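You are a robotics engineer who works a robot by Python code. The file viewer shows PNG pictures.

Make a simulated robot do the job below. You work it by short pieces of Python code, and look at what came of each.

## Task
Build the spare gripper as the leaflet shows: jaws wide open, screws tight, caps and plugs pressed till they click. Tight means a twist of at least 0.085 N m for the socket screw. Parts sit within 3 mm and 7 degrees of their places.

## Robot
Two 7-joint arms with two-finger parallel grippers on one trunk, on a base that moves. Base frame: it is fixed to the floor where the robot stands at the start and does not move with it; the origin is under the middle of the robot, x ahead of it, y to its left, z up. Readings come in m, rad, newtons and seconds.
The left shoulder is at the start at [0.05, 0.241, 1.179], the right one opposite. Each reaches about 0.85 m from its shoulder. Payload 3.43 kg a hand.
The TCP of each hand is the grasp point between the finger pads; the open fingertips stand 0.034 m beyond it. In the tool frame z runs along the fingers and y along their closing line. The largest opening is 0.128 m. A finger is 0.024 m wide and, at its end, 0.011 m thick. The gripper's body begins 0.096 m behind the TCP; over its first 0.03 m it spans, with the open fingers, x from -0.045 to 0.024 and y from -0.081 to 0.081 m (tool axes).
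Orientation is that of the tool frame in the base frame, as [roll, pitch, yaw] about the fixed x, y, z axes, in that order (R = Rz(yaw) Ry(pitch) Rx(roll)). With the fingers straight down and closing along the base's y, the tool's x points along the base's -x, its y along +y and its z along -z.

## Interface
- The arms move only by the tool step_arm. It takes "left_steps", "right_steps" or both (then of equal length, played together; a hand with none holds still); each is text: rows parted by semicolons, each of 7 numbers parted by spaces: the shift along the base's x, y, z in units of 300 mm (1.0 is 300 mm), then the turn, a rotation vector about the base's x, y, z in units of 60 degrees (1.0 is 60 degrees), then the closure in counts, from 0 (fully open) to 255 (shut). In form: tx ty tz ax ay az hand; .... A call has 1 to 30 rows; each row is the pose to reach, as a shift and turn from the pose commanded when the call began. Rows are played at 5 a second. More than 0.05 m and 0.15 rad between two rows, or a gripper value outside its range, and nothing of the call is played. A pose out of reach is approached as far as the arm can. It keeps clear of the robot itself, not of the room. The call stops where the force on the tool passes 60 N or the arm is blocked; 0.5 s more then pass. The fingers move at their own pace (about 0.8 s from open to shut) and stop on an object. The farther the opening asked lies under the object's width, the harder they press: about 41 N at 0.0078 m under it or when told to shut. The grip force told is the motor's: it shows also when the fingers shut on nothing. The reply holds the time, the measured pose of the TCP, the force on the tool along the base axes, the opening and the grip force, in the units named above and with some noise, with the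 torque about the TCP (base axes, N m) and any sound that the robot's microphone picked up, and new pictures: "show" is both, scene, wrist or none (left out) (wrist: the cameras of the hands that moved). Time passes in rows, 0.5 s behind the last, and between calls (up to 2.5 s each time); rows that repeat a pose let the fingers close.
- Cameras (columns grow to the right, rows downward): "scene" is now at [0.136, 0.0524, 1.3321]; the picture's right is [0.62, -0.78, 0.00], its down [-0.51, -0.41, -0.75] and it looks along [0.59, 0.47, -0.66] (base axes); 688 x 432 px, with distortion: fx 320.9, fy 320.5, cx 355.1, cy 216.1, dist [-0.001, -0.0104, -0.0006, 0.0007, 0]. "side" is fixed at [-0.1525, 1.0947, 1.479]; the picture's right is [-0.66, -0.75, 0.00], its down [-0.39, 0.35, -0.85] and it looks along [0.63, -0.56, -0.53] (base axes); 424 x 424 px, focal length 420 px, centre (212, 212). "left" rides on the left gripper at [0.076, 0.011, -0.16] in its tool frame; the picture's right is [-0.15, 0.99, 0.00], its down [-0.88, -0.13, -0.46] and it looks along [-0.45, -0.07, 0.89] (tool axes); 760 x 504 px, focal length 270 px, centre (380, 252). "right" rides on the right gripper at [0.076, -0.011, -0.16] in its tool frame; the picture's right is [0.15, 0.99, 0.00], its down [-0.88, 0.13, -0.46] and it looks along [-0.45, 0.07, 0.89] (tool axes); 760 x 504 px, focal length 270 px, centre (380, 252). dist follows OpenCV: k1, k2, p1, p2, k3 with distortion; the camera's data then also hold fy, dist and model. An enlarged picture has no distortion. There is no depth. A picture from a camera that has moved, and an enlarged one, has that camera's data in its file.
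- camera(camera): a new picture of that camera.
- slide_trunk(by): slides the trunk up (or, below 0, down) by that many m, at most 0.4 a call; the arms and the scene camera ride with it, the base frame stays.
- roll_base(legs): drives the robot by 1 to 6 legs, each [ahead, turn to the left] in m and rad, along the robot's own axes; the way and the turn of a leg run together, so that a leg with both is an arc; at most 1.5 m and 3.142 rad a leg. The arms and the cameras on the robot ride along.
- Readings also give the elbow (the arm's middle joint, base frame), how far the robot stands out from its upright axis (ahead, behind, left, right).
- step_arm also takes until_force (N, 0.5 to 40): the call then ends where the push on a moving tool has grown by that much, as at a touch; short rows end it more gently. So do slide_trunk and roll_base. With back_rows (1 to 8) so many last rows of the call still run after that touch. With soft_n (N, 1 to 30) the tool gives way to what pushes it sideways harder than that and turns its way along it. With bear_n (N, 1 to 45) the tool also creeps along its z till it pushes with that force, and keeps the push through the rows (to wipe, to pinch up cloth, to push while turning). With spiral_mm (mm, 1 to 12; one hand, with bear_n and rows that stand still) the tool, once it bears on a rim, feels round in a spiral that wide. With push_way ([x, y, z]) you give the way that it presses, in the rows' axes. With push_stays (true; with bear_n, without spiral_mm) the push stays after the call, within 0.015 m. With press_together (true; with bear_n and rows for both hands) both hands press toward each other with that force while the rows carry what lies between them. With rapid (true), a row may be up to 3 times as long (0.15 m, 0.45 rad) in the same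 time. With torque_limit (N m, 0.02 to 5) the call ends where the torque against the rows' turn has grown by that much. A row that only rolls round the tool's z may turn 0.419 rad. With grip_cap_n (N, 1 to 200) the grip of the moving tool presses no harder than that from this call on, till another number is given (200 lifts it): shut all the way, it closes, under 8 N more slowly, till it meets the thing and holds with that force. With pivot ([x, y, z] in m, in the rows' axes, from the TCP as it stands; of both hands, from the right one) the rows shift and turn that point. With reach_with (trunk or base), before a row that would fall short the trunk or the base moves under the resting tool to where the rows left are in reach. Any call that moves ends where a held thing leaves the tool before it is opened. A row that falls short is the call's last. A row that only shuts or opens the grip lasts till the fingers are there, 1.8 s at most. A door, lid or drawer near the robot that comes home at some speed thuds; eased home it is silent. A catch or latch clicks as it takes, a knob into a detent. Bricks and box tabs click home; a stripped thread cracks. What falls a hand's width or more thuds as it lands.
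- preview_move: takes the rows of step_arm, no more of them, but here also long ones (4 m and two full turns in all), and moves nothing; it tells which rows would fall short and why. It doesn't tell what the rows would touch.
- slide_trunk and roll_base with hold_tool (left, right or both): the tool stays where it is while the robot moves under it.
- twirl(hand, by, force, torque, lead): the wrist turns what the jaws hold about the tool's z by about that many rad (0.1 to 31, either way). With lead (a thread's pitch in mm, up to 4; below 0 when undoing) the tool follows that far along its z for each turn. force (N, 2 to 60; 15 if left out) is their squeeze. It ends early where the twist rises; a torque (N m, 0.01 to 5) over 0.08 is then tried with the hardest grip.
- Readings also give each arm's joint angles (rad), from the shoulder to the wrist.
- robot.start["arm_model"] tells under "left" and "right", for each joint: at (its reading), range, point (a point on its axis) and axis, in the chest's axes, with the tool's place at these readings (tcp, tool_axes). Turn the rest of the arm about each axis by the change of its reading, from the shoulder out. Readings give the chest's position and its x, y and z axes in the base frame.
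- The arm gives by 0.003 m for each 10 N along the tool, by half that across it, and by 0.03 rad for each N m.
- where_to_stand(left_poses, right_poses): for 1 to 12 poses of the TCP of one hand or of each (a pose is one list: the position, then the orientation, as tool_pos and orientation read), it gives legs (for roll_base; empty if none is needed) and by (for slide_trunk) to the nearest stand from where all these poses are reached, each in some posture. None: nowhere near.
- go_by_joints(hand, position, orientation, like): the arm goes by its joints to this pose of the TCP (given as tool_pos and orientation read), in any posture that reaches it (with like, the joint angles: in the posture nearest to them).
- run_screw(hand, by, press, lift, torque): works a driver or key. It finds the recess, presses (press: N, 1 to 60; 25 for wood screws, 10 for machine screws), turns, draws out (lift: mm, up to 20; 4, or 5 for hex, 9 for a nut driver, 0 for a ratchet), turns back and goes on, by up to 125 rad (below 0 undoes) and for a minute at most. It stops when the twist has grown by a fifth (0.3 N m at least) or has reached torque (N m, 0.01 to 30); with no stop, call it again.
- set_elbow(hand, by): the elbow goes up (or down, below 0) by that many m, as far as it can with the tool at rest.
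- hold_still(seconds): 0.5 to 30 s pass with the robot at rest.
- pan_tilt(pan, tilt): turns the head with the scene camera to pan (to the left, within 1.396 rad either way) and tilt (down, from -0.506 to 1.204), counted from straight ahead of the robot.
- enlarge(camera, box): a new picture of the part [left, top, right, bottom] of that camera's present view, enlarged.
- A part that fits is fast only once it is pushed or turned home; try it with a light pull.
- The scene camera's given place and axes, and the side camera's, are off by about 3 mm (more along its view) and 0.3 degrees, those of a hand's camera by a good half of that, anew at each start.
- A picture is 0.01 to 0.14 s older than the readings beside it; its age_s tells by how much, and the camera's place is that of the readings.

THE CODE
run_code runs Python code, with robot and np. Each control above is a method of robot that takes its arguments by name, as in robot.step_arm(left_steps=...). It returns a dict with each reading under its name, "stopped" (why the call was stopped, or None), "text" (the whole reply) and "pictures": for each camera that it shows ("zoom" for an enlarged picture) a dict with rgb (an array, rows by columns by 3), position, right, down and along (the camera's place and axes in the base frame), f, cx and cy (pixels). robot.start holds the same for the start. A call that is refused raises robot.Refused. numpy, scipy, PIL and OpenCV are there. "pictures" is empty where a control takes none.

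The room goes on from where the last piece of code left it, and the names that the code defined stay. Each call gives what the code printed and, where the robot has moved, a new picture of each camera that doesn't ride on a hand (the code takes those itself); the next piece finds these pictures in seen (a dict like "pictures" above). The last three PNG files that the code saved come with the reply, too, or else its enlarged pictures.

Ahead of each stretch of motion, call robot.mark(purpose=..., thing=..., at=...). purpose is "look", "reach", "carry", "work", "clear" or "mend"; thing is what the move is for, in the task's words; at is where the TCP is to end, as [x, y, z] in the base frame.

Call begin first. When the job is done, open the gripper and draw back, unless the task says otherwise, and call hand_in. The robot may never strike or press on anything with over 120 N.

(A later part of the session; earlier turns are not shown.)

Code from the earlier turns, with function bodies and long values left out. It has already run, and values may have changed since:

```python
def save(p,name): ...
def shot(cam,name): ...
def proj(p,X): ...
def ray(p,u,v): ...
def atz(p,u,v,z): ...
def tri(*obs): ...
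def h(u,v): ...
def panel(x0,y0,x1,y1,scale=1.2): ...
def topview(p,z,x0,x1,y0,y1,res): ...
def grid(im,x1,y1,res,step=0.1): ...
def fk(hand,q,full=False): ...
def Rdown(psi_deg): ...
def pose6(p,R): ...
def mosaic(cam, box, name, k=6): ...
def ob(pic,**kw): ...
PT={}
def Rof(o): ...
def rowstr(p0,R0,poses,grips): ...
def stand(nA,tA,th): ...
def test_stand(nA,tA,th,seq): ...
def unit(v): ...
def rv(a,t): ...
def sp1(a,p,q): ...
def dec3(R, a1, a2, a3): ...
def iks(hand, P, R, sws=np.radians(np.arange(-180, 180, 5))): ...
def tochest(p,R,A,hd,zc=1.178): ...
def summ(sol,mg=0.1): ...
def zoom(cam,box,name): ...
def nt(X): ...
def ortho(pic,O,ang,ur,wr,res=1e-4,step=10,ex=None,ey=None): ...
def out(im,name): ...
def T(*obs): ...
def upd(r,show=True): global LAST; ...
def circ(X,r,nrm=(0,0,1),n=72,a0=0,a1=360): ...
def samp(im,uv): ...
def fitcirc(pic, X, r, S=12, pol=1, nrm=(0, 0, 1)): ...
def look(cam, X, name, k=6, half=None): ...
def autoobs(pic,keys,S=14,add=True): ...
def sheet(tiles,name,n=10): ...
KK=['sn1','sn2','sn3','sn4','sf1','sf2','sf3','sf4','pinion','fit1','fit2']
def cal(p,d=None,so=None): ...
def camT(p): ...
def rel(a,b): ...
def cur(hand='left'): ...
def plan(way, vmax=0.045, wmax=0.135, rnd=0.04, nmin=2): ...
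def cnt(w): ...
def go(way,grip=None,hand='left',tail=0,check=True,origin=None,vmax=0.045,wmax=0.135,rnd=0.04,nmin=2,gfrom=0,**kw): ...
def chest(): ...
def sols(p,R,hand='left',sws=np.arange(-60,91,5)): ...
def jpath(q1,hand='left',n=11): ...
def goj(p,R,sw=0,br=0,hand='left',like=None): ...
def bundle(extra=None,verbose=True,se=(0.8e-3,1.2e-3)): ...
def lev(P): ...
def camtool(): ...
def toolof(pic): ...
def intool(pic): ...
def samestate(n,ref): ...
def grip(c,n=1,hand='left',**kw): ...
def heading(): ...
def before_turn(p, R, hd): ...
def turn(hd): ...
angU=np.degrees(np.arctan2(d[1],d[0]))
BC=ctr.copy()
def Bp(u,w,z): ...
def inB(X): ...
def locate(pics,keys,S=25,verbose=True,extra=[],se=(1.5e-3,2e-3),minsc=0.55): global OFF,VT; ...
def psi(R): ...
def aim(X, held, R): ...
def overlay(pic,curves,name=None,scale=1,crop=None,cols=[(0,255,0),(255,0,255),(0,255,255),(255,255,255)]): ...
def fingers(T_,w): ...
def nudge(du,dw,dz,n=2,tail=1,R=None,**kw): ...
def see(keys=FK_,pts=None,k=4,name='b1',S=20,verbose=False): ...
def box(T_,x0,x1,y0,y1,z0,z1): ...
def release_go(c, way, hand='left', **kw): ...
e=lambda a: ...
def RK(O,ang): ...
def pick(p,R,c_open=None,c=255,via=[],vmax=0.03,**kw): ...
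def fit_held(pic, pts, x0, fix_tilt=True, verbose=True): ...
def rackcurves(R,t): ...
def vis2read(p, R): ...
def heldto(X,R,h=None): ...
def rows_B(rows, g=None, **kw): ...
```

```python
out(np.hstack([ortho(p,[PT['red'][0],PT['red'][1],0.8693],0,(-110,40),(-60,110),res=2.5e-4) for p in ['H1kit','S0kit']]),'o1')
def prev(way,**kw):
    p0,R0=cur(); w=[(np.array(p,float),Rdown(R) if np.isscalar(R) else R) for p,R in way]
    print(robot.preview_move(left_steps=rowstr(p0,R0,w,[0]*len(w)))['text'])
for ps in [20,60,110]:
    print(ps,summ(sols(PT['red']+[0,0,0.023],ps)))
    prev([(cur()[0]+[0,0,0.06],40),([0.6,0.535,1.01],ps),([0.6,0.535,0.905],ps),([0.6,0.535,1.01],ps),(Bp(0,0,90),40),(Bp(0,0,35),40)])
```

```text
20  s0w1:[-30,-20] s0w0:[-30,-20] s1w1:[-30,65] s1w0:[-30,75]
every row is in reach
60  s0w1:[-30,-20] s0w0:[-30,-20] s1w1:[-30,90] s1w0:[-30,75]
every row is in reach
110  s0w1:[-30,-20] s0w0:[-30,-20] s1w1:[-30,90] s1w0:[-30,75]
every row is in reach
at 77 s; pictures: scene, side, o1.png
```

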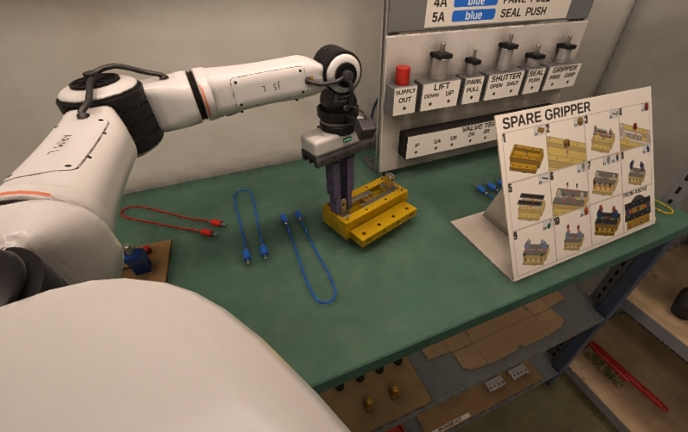

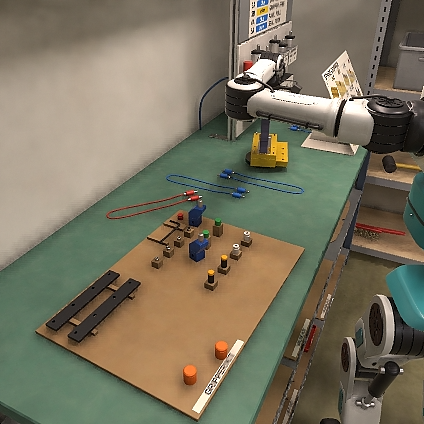

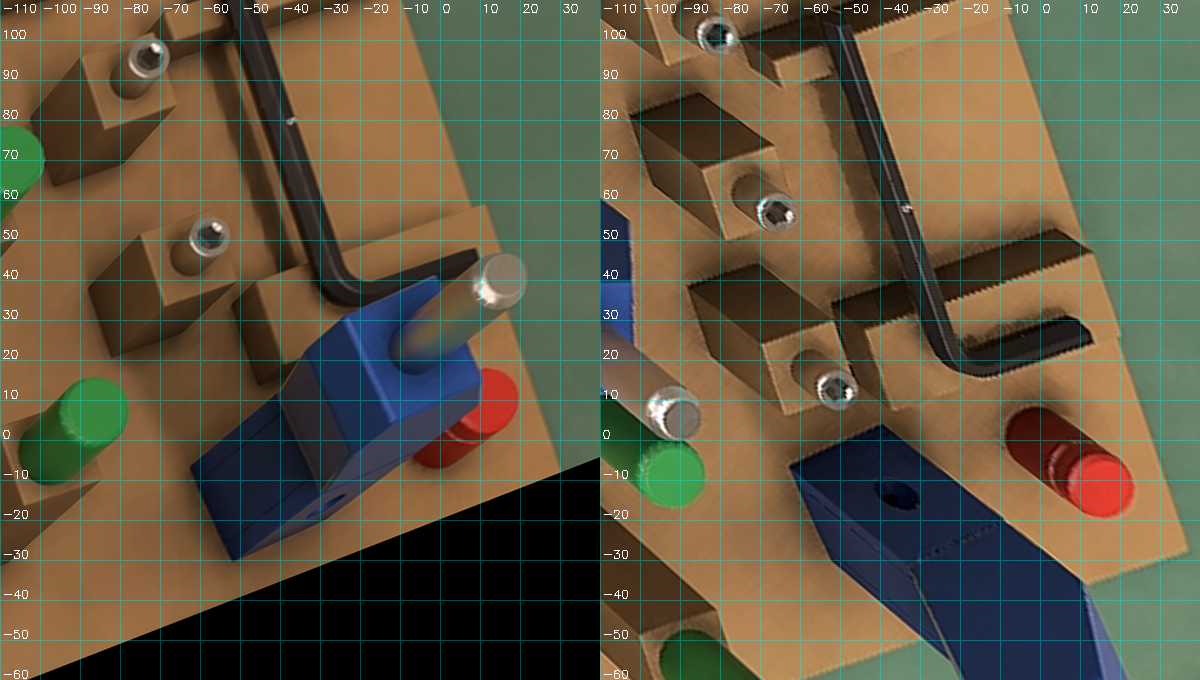

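```python
robot.mark(purpose='reach',thing='red cap',at=[0.600,0.535,0.906])
p0=cur()[0]
r=release_go(cnt(0.030),[(p0+[0,0,0.06],None),([0.606,0.52,1.02],22),([0.601,0.534,0.955],20)],grip2=cnt(0.027),gfrom=1.2,rnd=0.05)
look('left',PT['red'],'c1'); look('scene',[Bp(-90,0,0),Bp(90,0,0)],'b2')
```

```text
t 80.1 stop: None | L [0.6008 0.5342 0.9533] psi 19.92 z [-0.006 -0.004 -1.   ] F [0.6, 0.0, 0.6] T [0.05, -0.01, -0.03] w 0.0276 g 0.0 q [1.487, 2.147, -1.508, 1.613, -1.522, 1.566, -2.512]
    left joints allow a turn about the tool's z of : [0.349, -5.411]
at 80 s; pictures: scene, side, c1.png, b2.png
```

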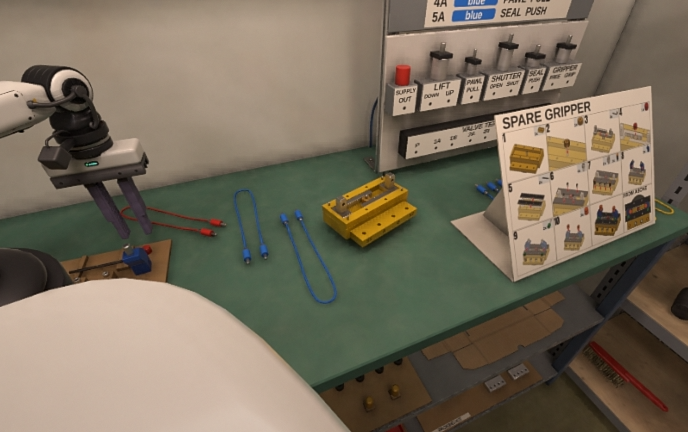

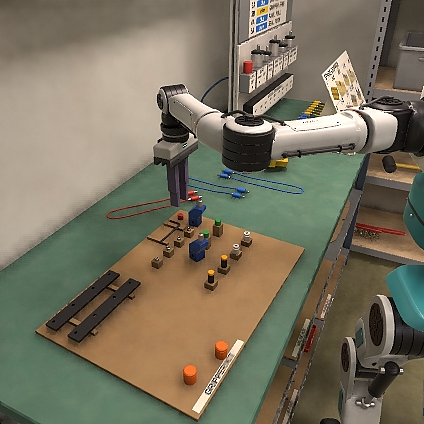

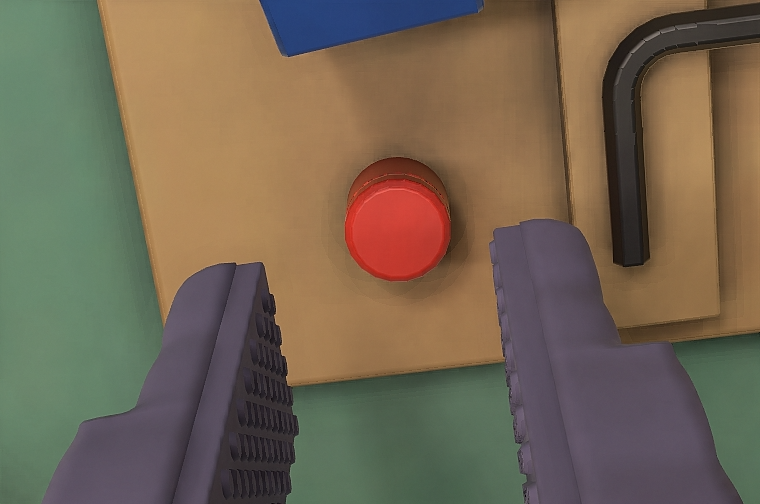

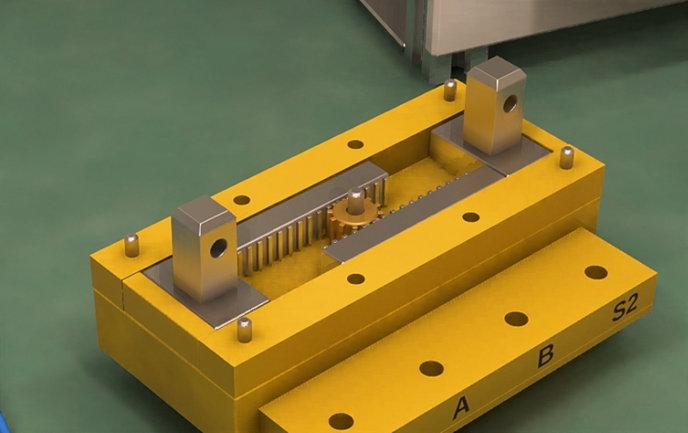

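```python
mosaic('left',[200,20,640,260],'L7kit',k=3)
p=cal('c1'); X=atz(p,398,229,0.882); VT=toolof('c1'); OFF=cur()[0]-VT[0]; print(X,VT[0],OFF)
uv=fitcirc('c1',X,0.0066,4,pol=-1); print(uv[:4])
RED_R=uv[3]
r=pick(X*[1,1,0]+[0,0,0.8693+0.003+0.034]+OFF,20,vmax=0.025)
look('left',X,'c2')
```

```text
[0.5961 0.5371 0.882 ] [0.598  0.5367 0.9544] [ 0.0028 -0.0025 -0.0011]
(array([397.6306, 232.5889]), array([-0.3694,  3.5889]), np.float64(0.43733465671539307), np.float64(0.006775129592319591))
t 81.8 stop: None | L [0.599  0.535  0.9054] psi 19.92 z [ 0.001 -0.001 -1.   ] F [-0.7, -0.1, 0.7] T [-0.04, -0.02, 0.0] w 0.015 g 41.0 q [1.492, 2.147, -1.646, 1.623, -1.534, 1.426, -2.505]
    left_mean force : [-0.43, -0.22, -0.04]
    right_mean force : [-0.16, -0.22, 0.02]
    left joints allow a turn about the tool's z of : [0.349, -5.411]
at 82 s; pictures: scene, side, L7kit.png, c2.png
```

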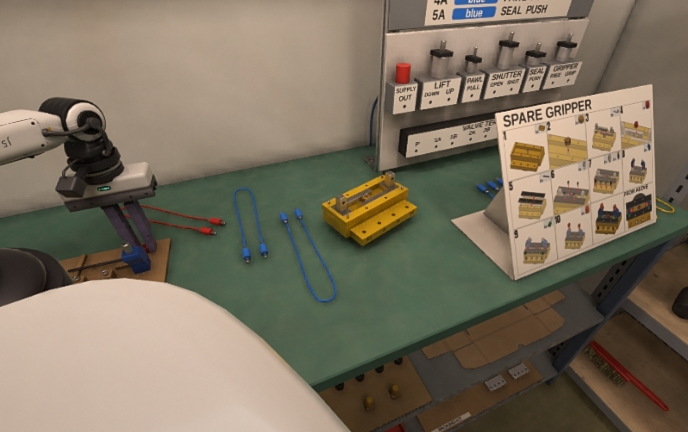

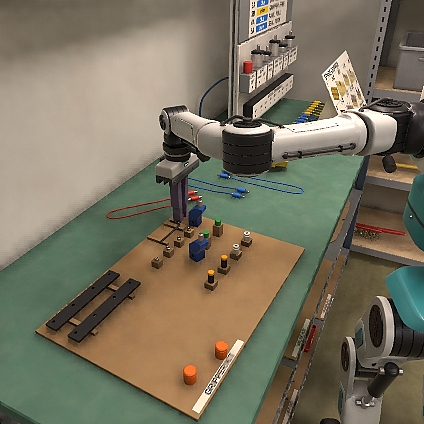

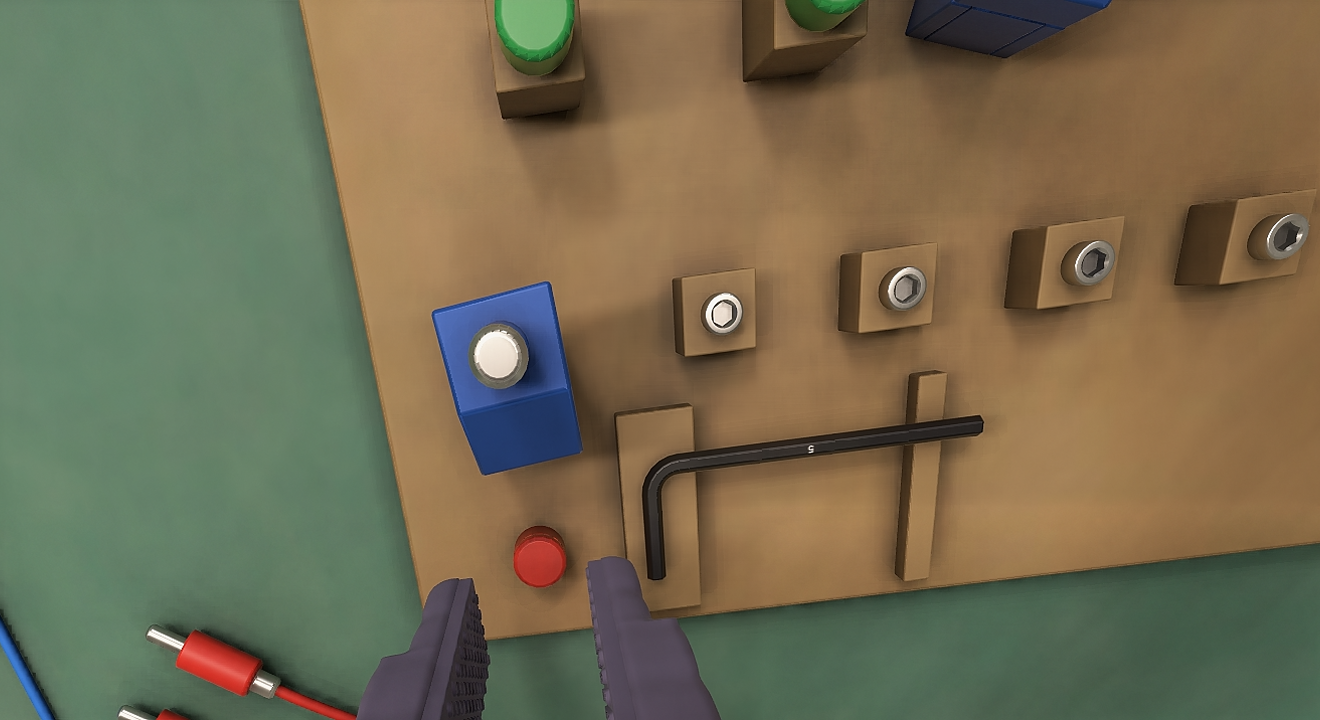

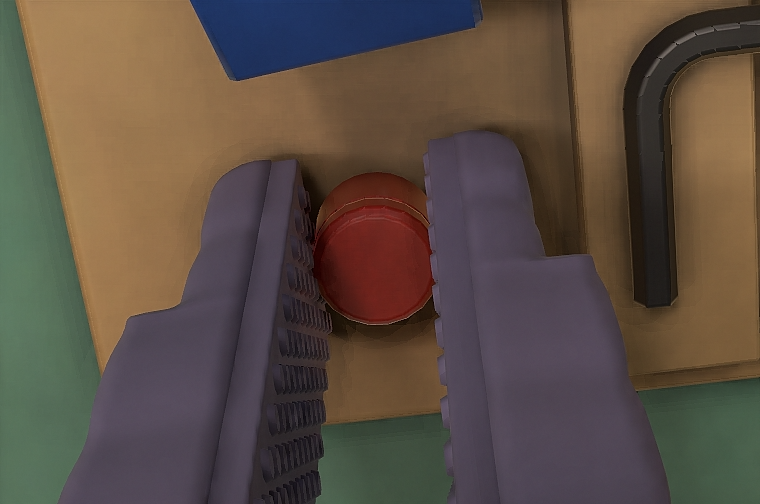

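```python
pT=intool('c2')
def cyl(c,r,h): return [circ(np.array(c),r,n=60,a1=359.9),circ(np.array(c)+[0,0,h],r,n=60,a1=359.9)]
for z in [0.0243]:
    X=atz(pT,375,266,z); print(X*1000)
overlay(pT,cyl(X,0.0076,0.0127),'o1',scale=3,crop=(X,110,110))
held=X+[0,0,0.0127]
robot.mark(purpose='carry',thing='red cap',at=[float(v) for v in Bp(0,0,36)])
p0=cur()[0]; OFF=np.array([0.0016,-0.0006,-0.0015])
r=go([(p0+[0.003,0,0.09],None),(Bp(-90,0,105),36),(Bp(0,0,90)+OFF,40),(Bp(0,0,62)+OFF,40)],rnd=0.04,tail=1)
see(S=25); look('side',Bp(0,0,10),'b3')
```

```text
[-0.1928 -0.2605 24.3   ]
t 85.2 stop: None | L [0.707  0.0903 0.9864] psi 40.20 z [ 0.002  0.007 -1.   ] F [0.1, 0.7, 0.2] T [0.03, 0.01, 0.02] w 0.015 g 40.8 q [1.454, 0.927, -1.189, 1.117, -1.77, 1.801, -1.47]
    left joints allow a turn about the tool's z of : [1.396, -4.538]
held at [ 0.98  0.26 27.27] psi 40.04 z [-0.003  0.003 -1.   ] read [ 2.   0.2 61.4]
at 85 s; pictures: scene, side, o1.png, b1.png, b3.png
```

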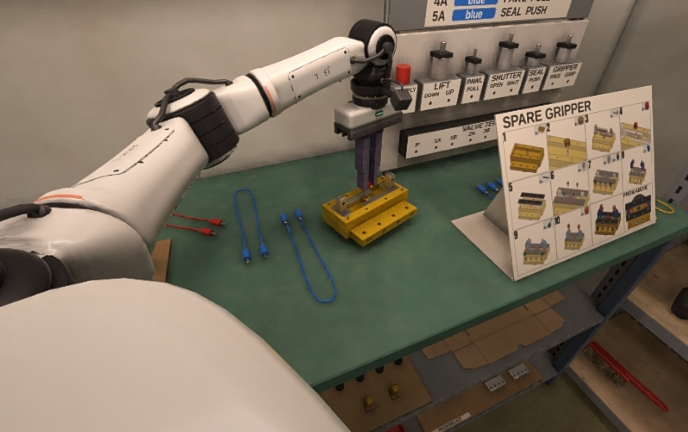

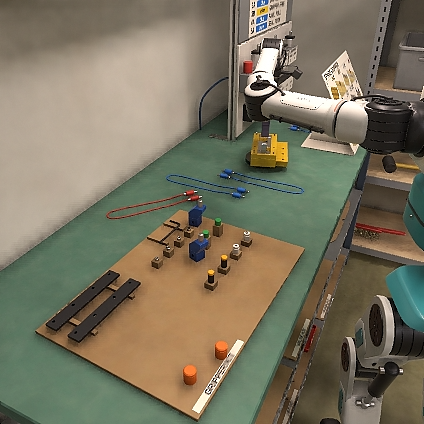

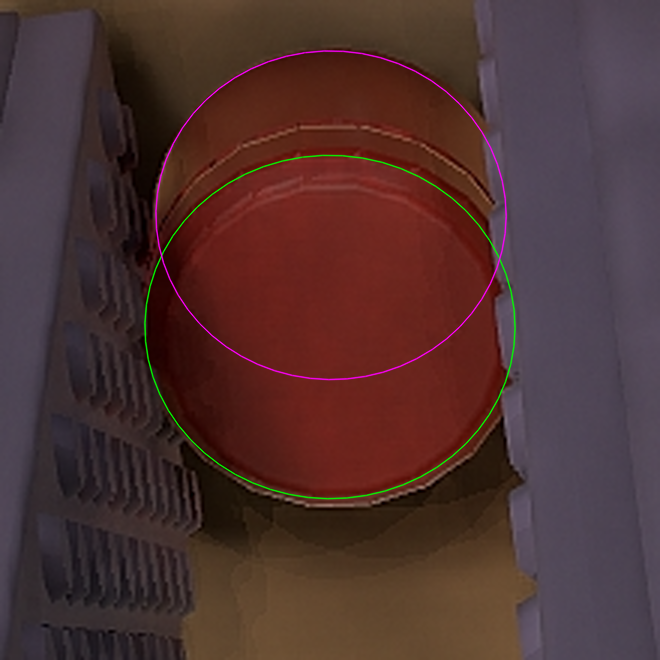

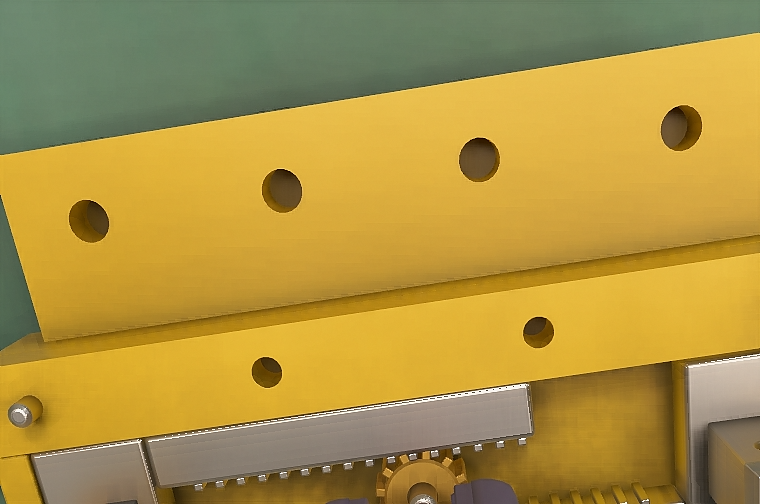

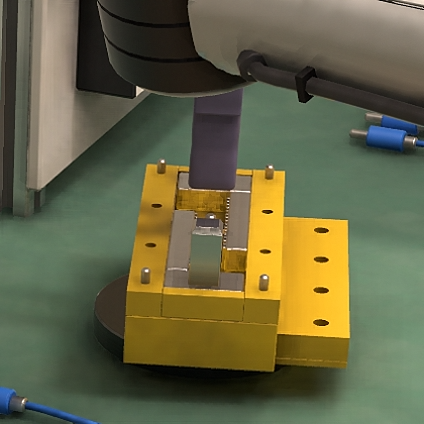

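```python
robot.mark(purpose='work',thing='red cap',at=[float(v) for v in Bp(0,0,36)])
r=rows_B([(-0.8,-0.2,-z) for z in (5,10,15,19,22,25,28,30)],until_force=5); see()
look('scene',Bp(0,0,5),'b2')
```

```text
t 87.0 stop: stopped in row 6 (left hand): the force on the tool changed by as much as was asked; the commanded pose now lies on the row's line, as far along as the tool got | L [0.7061 0.0904 0.9672] psi 40.14 z [-0.004  0.004 -1.   ] F [-3.2, -1.3, -0.7] T [0.02, 0.09, 0.0] w 0.015 g 40.9 q [1.415, 0.932, -1.194, 1.124, -1.768, 1.761, -1.47]
    left joints allow a turn about the tool's z of : [1.396, -4.538]
    stopped in row 6 (left hand) : the force on the tool changed by as much as was asked; the commanded pose now lies on the row's line, as far along as the tool got
held at [0.47 0.02 7.36] psi 39.97 z [-0.0049 -0.0009 -1.    ] read [ 1.4 -0.4 42.2]
at 87 s; pictures: scene, side, b1.png, b2.png
```

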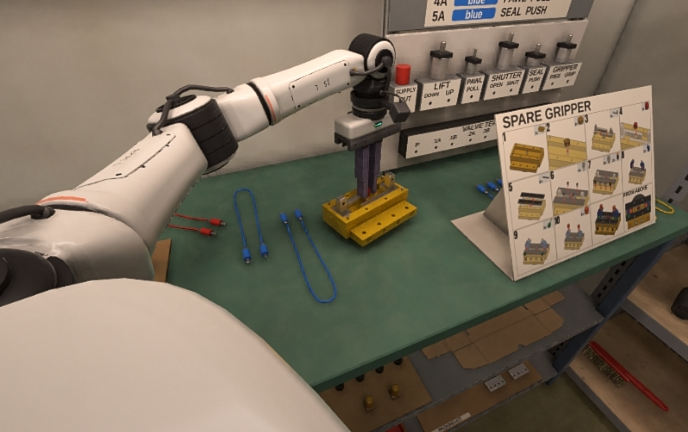

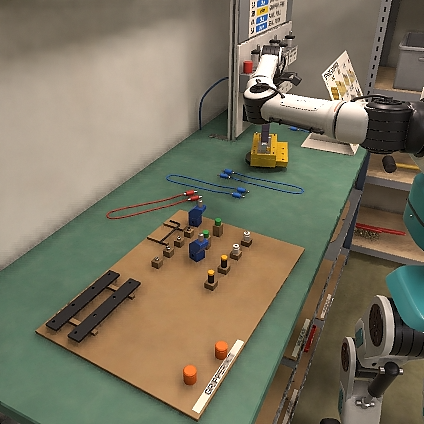

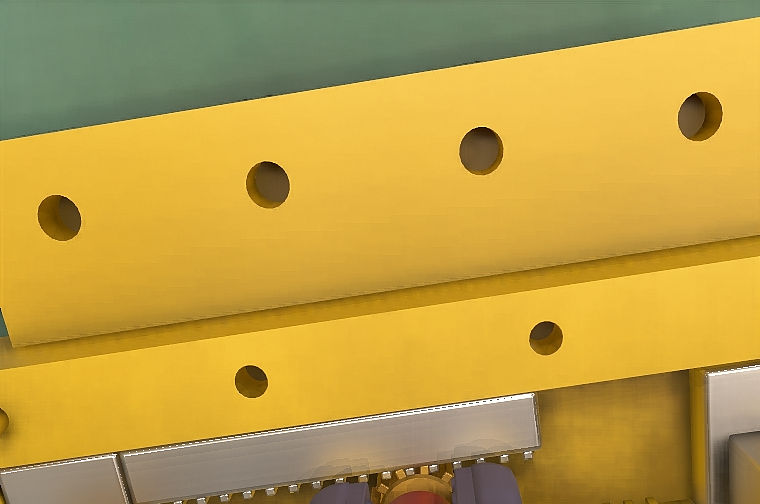

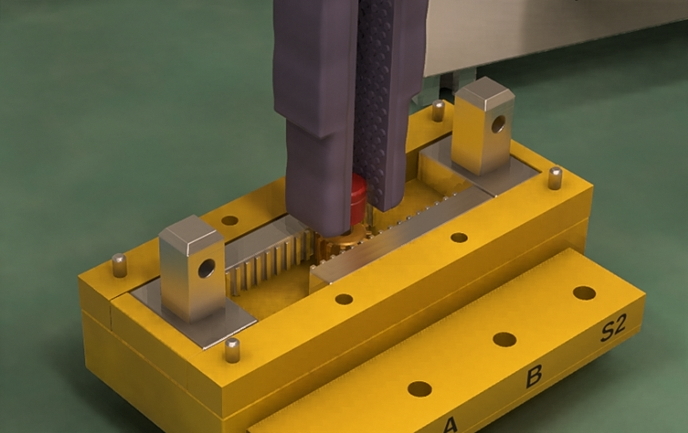

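```python
r=rows_B([(0,0,0)]*3,bear_n=20,spiral_mm=2); see(); print(r['text'][-600:])
look('scene',Bp(0,0,5),'b2')
```

```text
t 104.3 stop: None | L [0.7057 0.0915 0.9618] psi 39.40 z [ 0.002  0.002 -1.   ] F [-4.0, -1.4, 8.2] T [-0.07, 0.11, 0.02] w 0.015 g 40.5 q [1.398, 0.939, -1.187, 1.131, -1.77, 1.747, -1.482]
    left_mean force : [-2.91, -0.65, 7.75]
    right_mean force : [0.03, 0.03, 0.02]
    left joints allow a turn about the tool's z of : [1.396, -4.538]
    the left tool went since the first touch : [-0.0002, 0.0004, -0.0001]
held at [-0.12 -0.03  2.06] psi 39.28 z [-0.0007 -0.0026 -1.    ] read [ 0.3 -0.  36.8]
ue: [0.02, 0.03, 0.02]
right_width: 0.128
right_grip_force: 0.1
right_joint angles: [1.911, 1.351, -1.25, 2.416, -1.007, 1.927, -1.96]
right_elbow: [-0.2989, -0.2864, 1.2133]
left joints allow a turn about the tool's z of: [1.396, -4.538]
the left tool went since the first touch: [-0.0002, 0.0004, -0.0001]
trunk travel left (down, up): [-0.347, 0.055]
robot x, y, heading: [0.0012, 0.173, -0.814]
stands out: [0.608, 0.28, 0.545, 0.603]
chest position: [0.0043, 0.175, 1.1754]
chest axes: [[0.6851, -0.7284, 0.0008], [0.7284, 0.6851, 0.0011], [-0.0014, -0.0001, 1.0]]
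head pan, tilt: [0.801, 0.681]
at 104 s; pictures: scene, side, b1.png, b2.png
```

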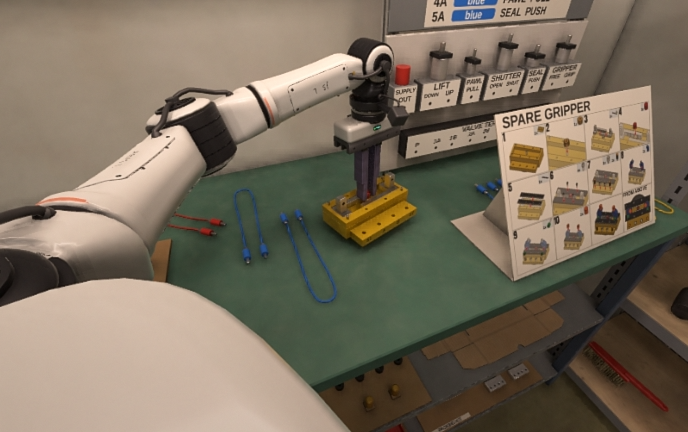

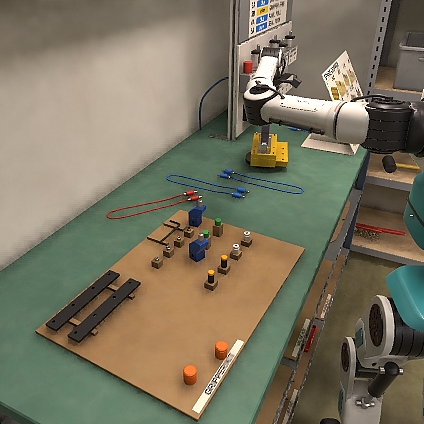

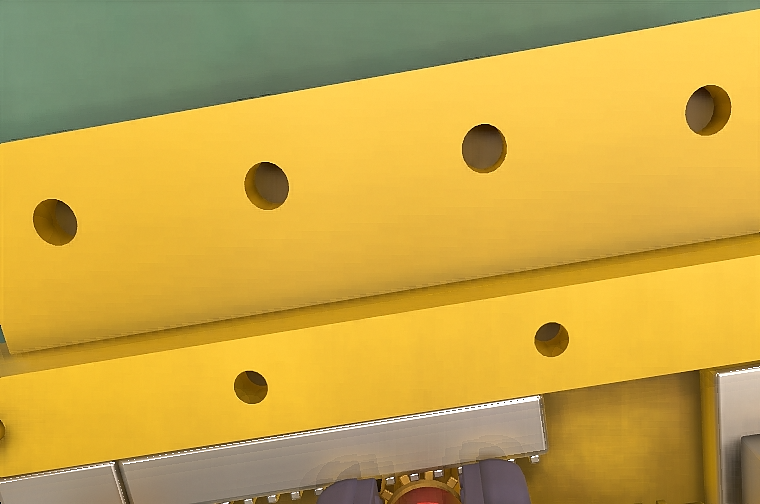

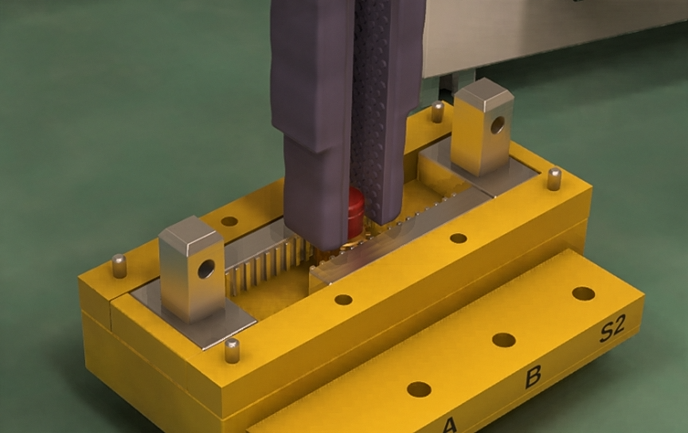

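```python
r=rows_B([(0,-0.3,0)]*6,bear_n=25); see()
look('scene',Bp(0,0,5),'b2')
```

```text
t 105.7 stop: None | L [0.706  0.0915 0.9605] psi 40.31 z [ 0.007 -0.011 -1.   ] F [-4.5, -0.9, 24.4] T [0.05, 0.11, -0.02] w 0.015 g 40.8 q [1.389, 0.944, -1.182, 1.136, -1.766, 1.731, -1.47]
    left_mean force : [-4.19, -1.23, 22.35]
    right_mean force : [-0.07, -0.06, 0.04]
    left joints allow a turn about the tool's z of : [1.396, -4.538]
    heard : snap
held at [ 0.17 -0.59  1.14] psi 40.06 z [ 0.012  -0.005  -0.9999] read [ 0.5  0.2 35.5]
at 106 s; pictures: scene, side, b1.png, b2.png
```

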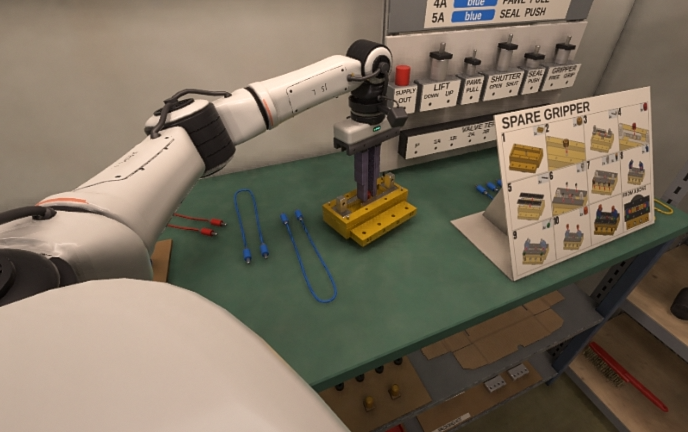

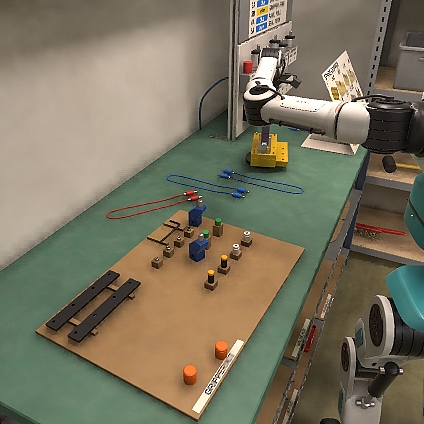

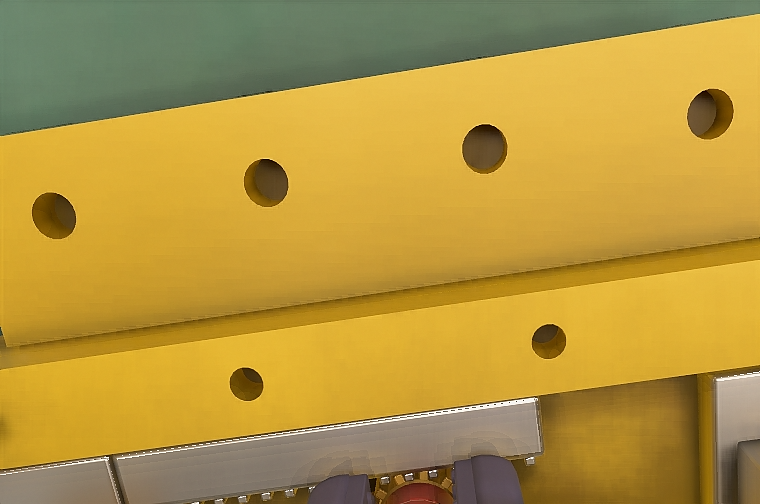

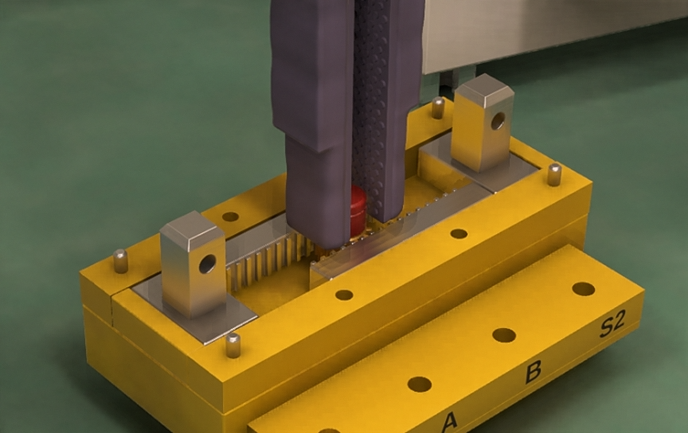

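```python
r=upd(robot.hold_still(seconds=0.5)); fz=r['left_mean force'][2]
dz=fz*0.3
r=rows_B([(0,-0.4,dz*0.5),(0,-0.4,dz),(0,-0.4,dz+1.3),(0,-0.4,dz+1.3),(0,-0.4,dz+1.3)]); see()
```

```text
t 106.2 stop: None | L [0.706  0.0915 0.9605] psi 40.32 z [ 0.005 -0.012 -1.   ] F [-4.7, -0.6, 25.3] T [0.0, 0.14, -0.01] w 0.015 g 41.4 q [1.389, 0.944, -1.182, 1.136, -1.766, 1.731, -1.47]
    left_mean force : [-4.42, -0.93, 24.35]
    right_mean force : [-0.06, -0.05, -0.55]
t 107.3 stop: None | L [0.706  0.0913 0.9605] psi 40.26 z [ 0.003 -0.006 -1.   ] F [-1.8, -0.8, 10.1] T [-0.06, 0.06, 0.01] w 0.015 g 41.5 q [1.393, 0.944, -1.183, 1.14, -1.768, 1.738, -1.464]
    left_mean force : [-2.66, -1.74, 10.14]
    right_mean force : [-0.19, -0.39, -0.1]
    left joints allow a turn about the tool's z of : [1.396, -4.538]
held at [ 0.18 -0.59  1.05] psi 40.09 z [ 0.007  -0.0046 -1.    ] read [ 0.6  0.1 35.5]
at 107 s; pictures: scene, side, b1.png
```

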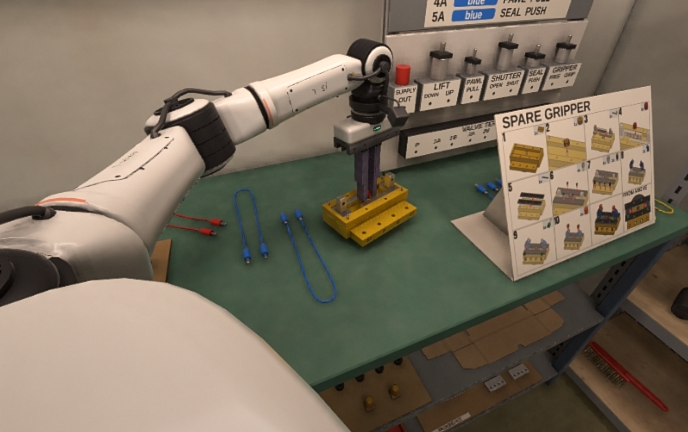

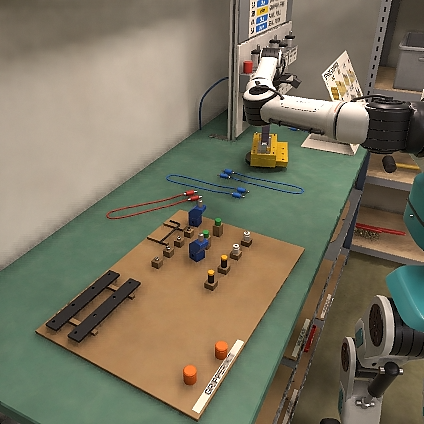

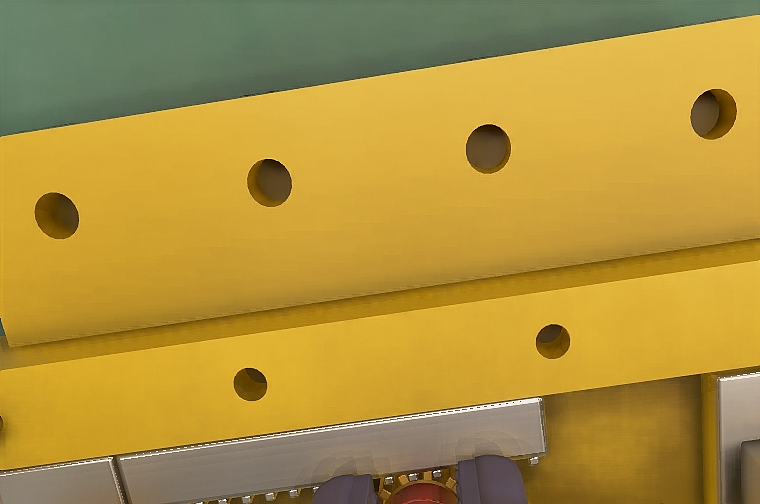

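```python
r=rows_B([(0,-0.2,4),(0,-0.4,8.3),(0,-0.4,8.3),(0,-0.4,8.3)]); see()
```

```text
t 108.2 stop: None | L [0.7061 0.0912 0.9605] psi 40.20 z [ 0.002 -0.007 -1.   ] F [-1.2, -6.0, -5.5] T [-0.25, -0.05, 0.02] w 0.015 g 41.4 q [1.395, 0.948, -1.183, 1.147, -1.765, 1.744, -1.464]
    left_mean force : [-1.55, -5.23, -3.8]
    right_mean force : [-0.17, 0.45, 0.02]
    left joints allow a turn about the tool's z of : [1.396, -4.538]
held at [ 0.18 -0.59  1.06] psi 39.88 z [ 0.0034 -0.0059 -1.    ] read [ 0.8  0.1 35.5]
at 108 s; pictures: scene, side, b1.png
```

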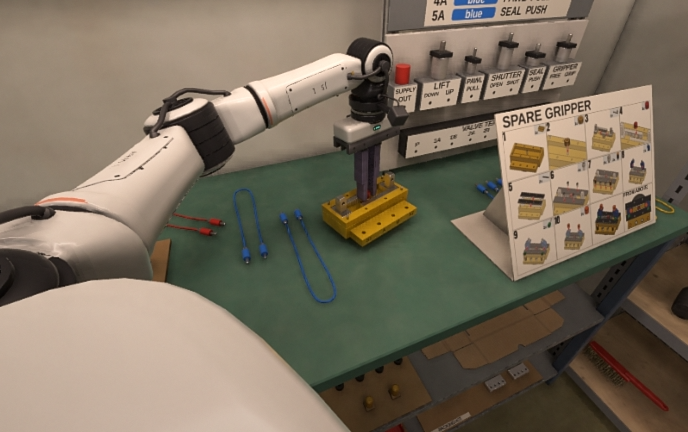

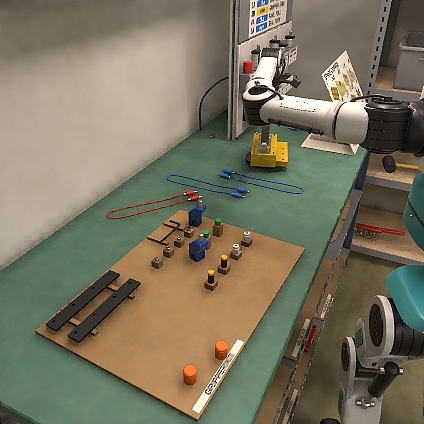

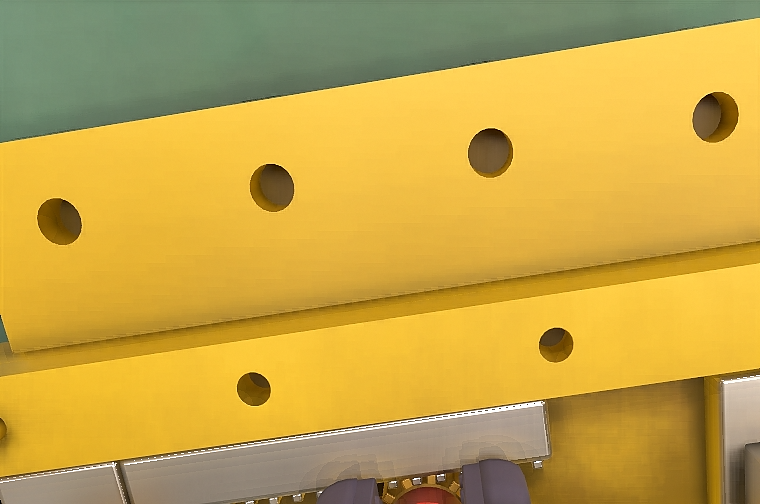

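```python
SC={}
for s in ['sn','sf']:
    d=PT[s+'4']-PT[s+'1']; SC[s]=(sum(PT[s+str(i)] for i in (1,2,3,4))/4,np.degrees(np.arctan2(d[1],d[0]))); print(SC[s])
out(np.vstack([ortho(p,SC['sn'][0],SC['sn'][1]-180,(-100,100),(-30,75),step=10,res=2e-4) for p in ['L0kit','S0kit']]),'o1')
def sols_h(p,R,hd):
    p1,R1=before_turn(p,R,hd); pc,Rc=chest(); return round(np.linalg.norm(Rc.T@(p1-pc)-0.236*(Rc.T@R1)[:,2]-[0.05,0.241,0]),3),summ(sols(p1,R1))
for hd in [-10,-16,-22]:
    print(hd,sols_h(SC['sn'][0]+0.025*e(108.6)-0.0045*e(18.6)+[0,0,0.028],108.6,hd),sols_h(SC['sf'][0]-0.025*e(108.6)-0.0045*e(18.6)+[0,0,0.028],288.6,hd))
for hd in [-40,-46]: print(hd,sols_h(Bp(-25,27,34),130,hd),sols_h(Bp(-25,27,90),130,hd),sols_h(Bp(-25,-27,34),130,hd))
```

```text
(array([0.435 , 0.8542, 0.8826]), np.float64(108.63327946717803))
(array([0.4879, 0.873 , 0.8826]), np.float64(108.7319615206456))
-10 (np.float64(0.575), ' s0w1:[-60,10] s0w0:[-60,10] s1w1:[10,90] s1w0:[10,70]') (np.float64(0.595), ' s0w1:[-60,30] s0w0:[-60,30]')
-16 (np.float64(0.571), ' s0w1:[-60,-10],[70,90] s0w0:[-60,-10],[70,70] s1w1:[-30,90] s1w0:[-30,70]') (np.float64(0.588), ' s0w1:[-60,15] s0w0:[-60,15] s1w1:[20,90] s1w0:[20,65]')
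-22 (np.float64(0.571), ' s0w1:[-60,-20],[90,90] s0w0:[-60,-20] s1w1:[-55,90] s1w0:[-55,70]') (np.float64(0.585), ' s0w1:[-60,-5],[60,90] s0w0:[-60,-5],[60,65] s1w1:[-25,90] s1w0:[-25,65]')
-40 (np.float64(0.549), ' s0w1:[-35,35]') (np.float64(0.554), ' s0w1:[-25,35] s1w1:[35,35]') (np.float64(0.525), ' s0w1:[-30,35]')
-46 (np.float64(0.528), ' s0w1:[-30,30] s1w1:[30,55]') (np.float64(0.533), ' s0w1:[-20,25] s1w1:[20,50]') (np.float64(0.503), ' s0w1:[-25,30] s0w0:[-10,5] s1w1:[30,50]')
at 108 s; pictures: o1.png
```

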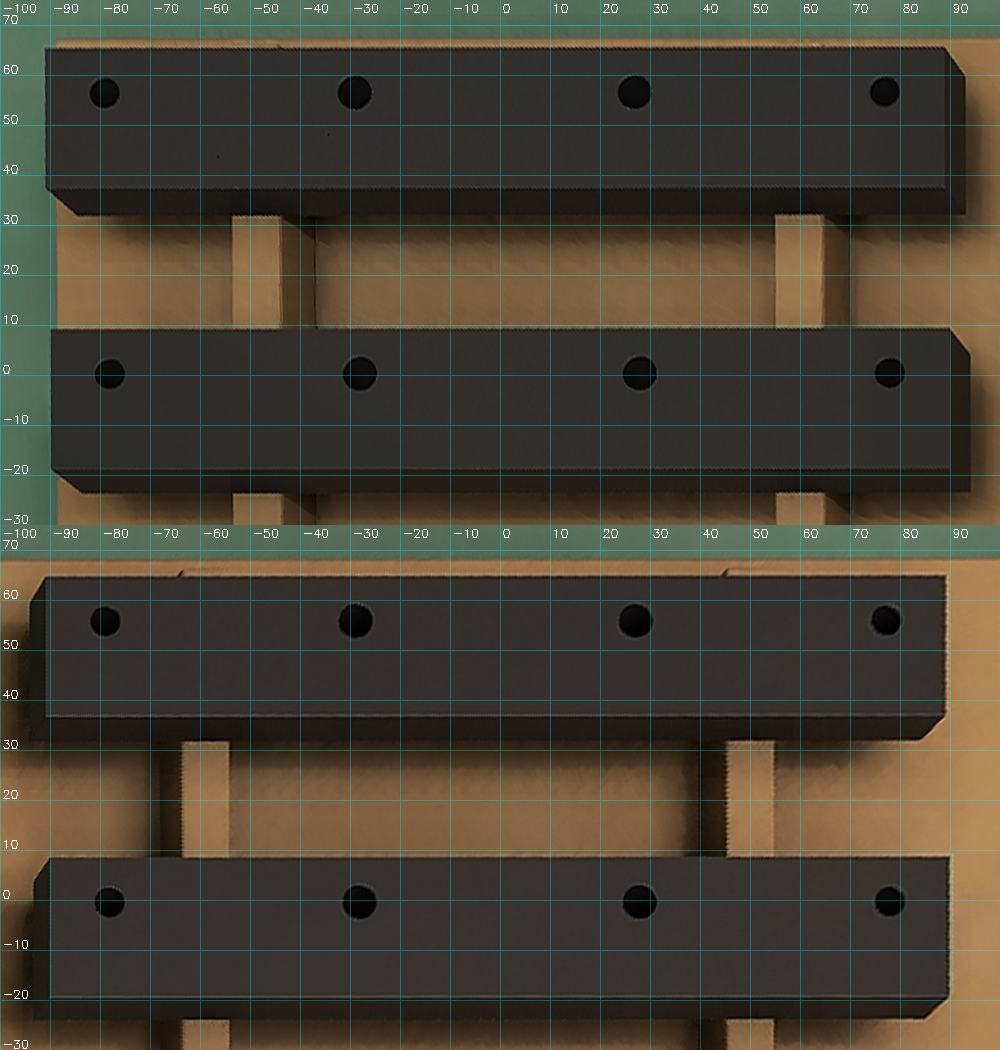

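```python
gS=SC['sn'][0]+0.025*e(108.63)-0.005*e(18.63)
p1,R1=before_turn([gS[0],gS[1],1.015],108.63,-13); print(p1,nt(p1),summ(sols(p1,R1)))
robot.mark(purpose='clear',thing='red cap',at=[float(v) for v in cur()[0]+[0,0,0.06]])
r=release_go(cnt(0.030),[(cur()[0]+[0,0,0.075],None),(p1,R1)],grip2=cnt(0.041))
look('scene',Bp(0,0,5),'b2')
robot.mark(purpose='reach',thing='cover strip',at=[float(gS[0]),float(gS[1]),0.911])
r=turn(-13)
look('left',[PT[k] for k in ['sn1','sn3','sf1','sf3']],'c1'); locate('c1',KK[:8],S=25)
```

```text
[0.7419 0.5265 1.015 ] [0.887 0.204 1.015]  s0w1:[-30,-25],[65,90] s0w0:[-30,-25],[65,65] s1w1:[-20,90] s1w0:[-20,65]
t 112.8 stop: None | L [0.7403 0.5284 1.0155] psi 74.92 z [-0.013  0.004 -1.   ] F [0.5, -0.2, 0.5] T [0.01, 0.03, -0.01] w 0.041 g 0.1 q [1.4, 1.576, -1.044, 0.778, -1.833, 1.833, -1.848]
    left joints allow a turn about the tool's z of : [1.047, -4.712]
t 115.0 stop: None | L [0.4197 0.8787 1.0148] psi -251.10 z [-0.014 -0.003 -1.   ] F [-0.5, 0.1, -0.8] T [0.02, 0.01, -0.02] w 0.041 g 0.0 q [1.4, 1.574, -1.04, 0.78, -1.838, 1.833, -1.847]
heading -12.86191533995976 [0.072 0.16  1.176]
locate left ['sn1', 'sn2', 'sn3', 'sf1', 'sf2', 'sf3'] rms 0.44 max 0.76 E [-0.9  1.2 -1.7  0.  -1.4 -1.6]
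  tool [0.4199 0.8792 1.0178] inB [-787.01  286.86   92.82] psi 108.63 z [-0.0119 -0.0028 -0.9999] OFF [-0.2 -0.5 -3. ]
at 115 s; pictures: scene, side, b2.png, c1.png
```

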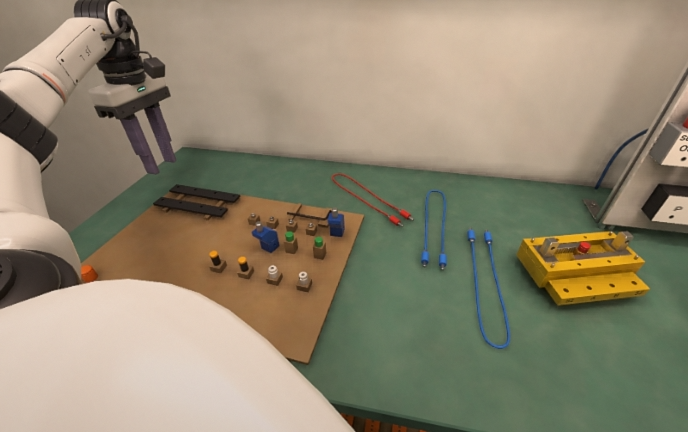

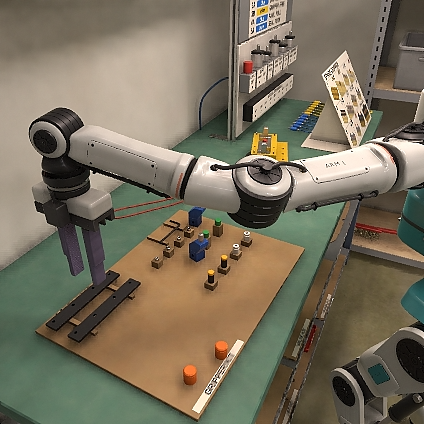

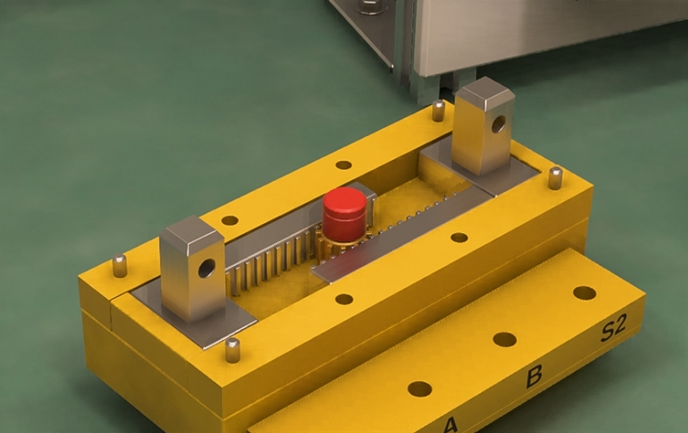

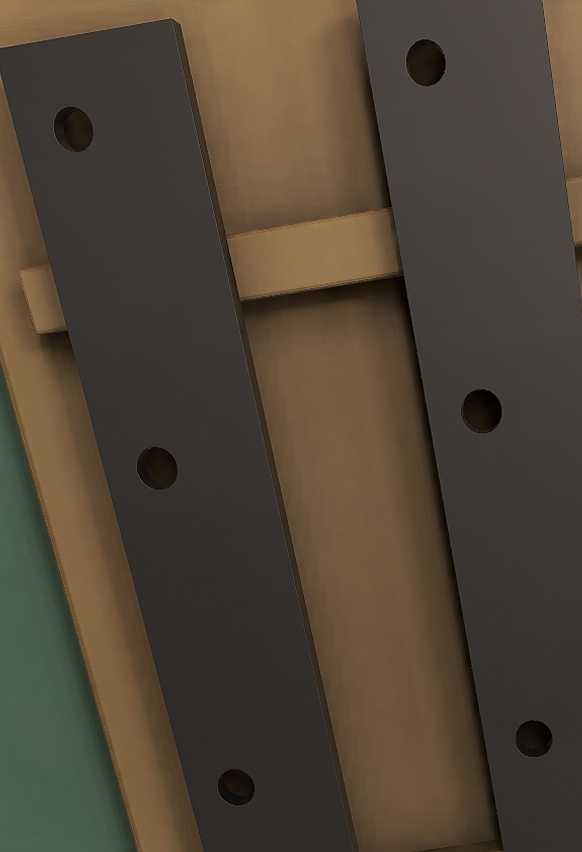

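```python
pt_,Rt_=vis2read([gS[0],gS[1],0.9105],108.63)
r=pick(pt_,Rt_,vmax=0.03)
look('left',[PT[k] for k in ['sn1','sn4']],'c2',k=4); look('side',gS,'b3')
```

```text
t 117.3 stop: None | L [0.4216 0.8743 0.9088] psi -250.99 z [ 0.     0.001 -1.   ] F [0.6, -0.7, 0.3] T [0.01, -0.04, 0.01] w 0.0276 g 41.0 q [1.14, 1.642, -1.333, 0.878, -1.426, 1.44, -1.785]
    left_mean force : [0.1, 0.09, 0.09]
    right_mean force : [-0.07, -0.25, 0.26]
    left joints allow a turn about the tool's z of : [1.222, -4.712]
at 117 s; pictures: scene, side, c2.png, b3.png
```

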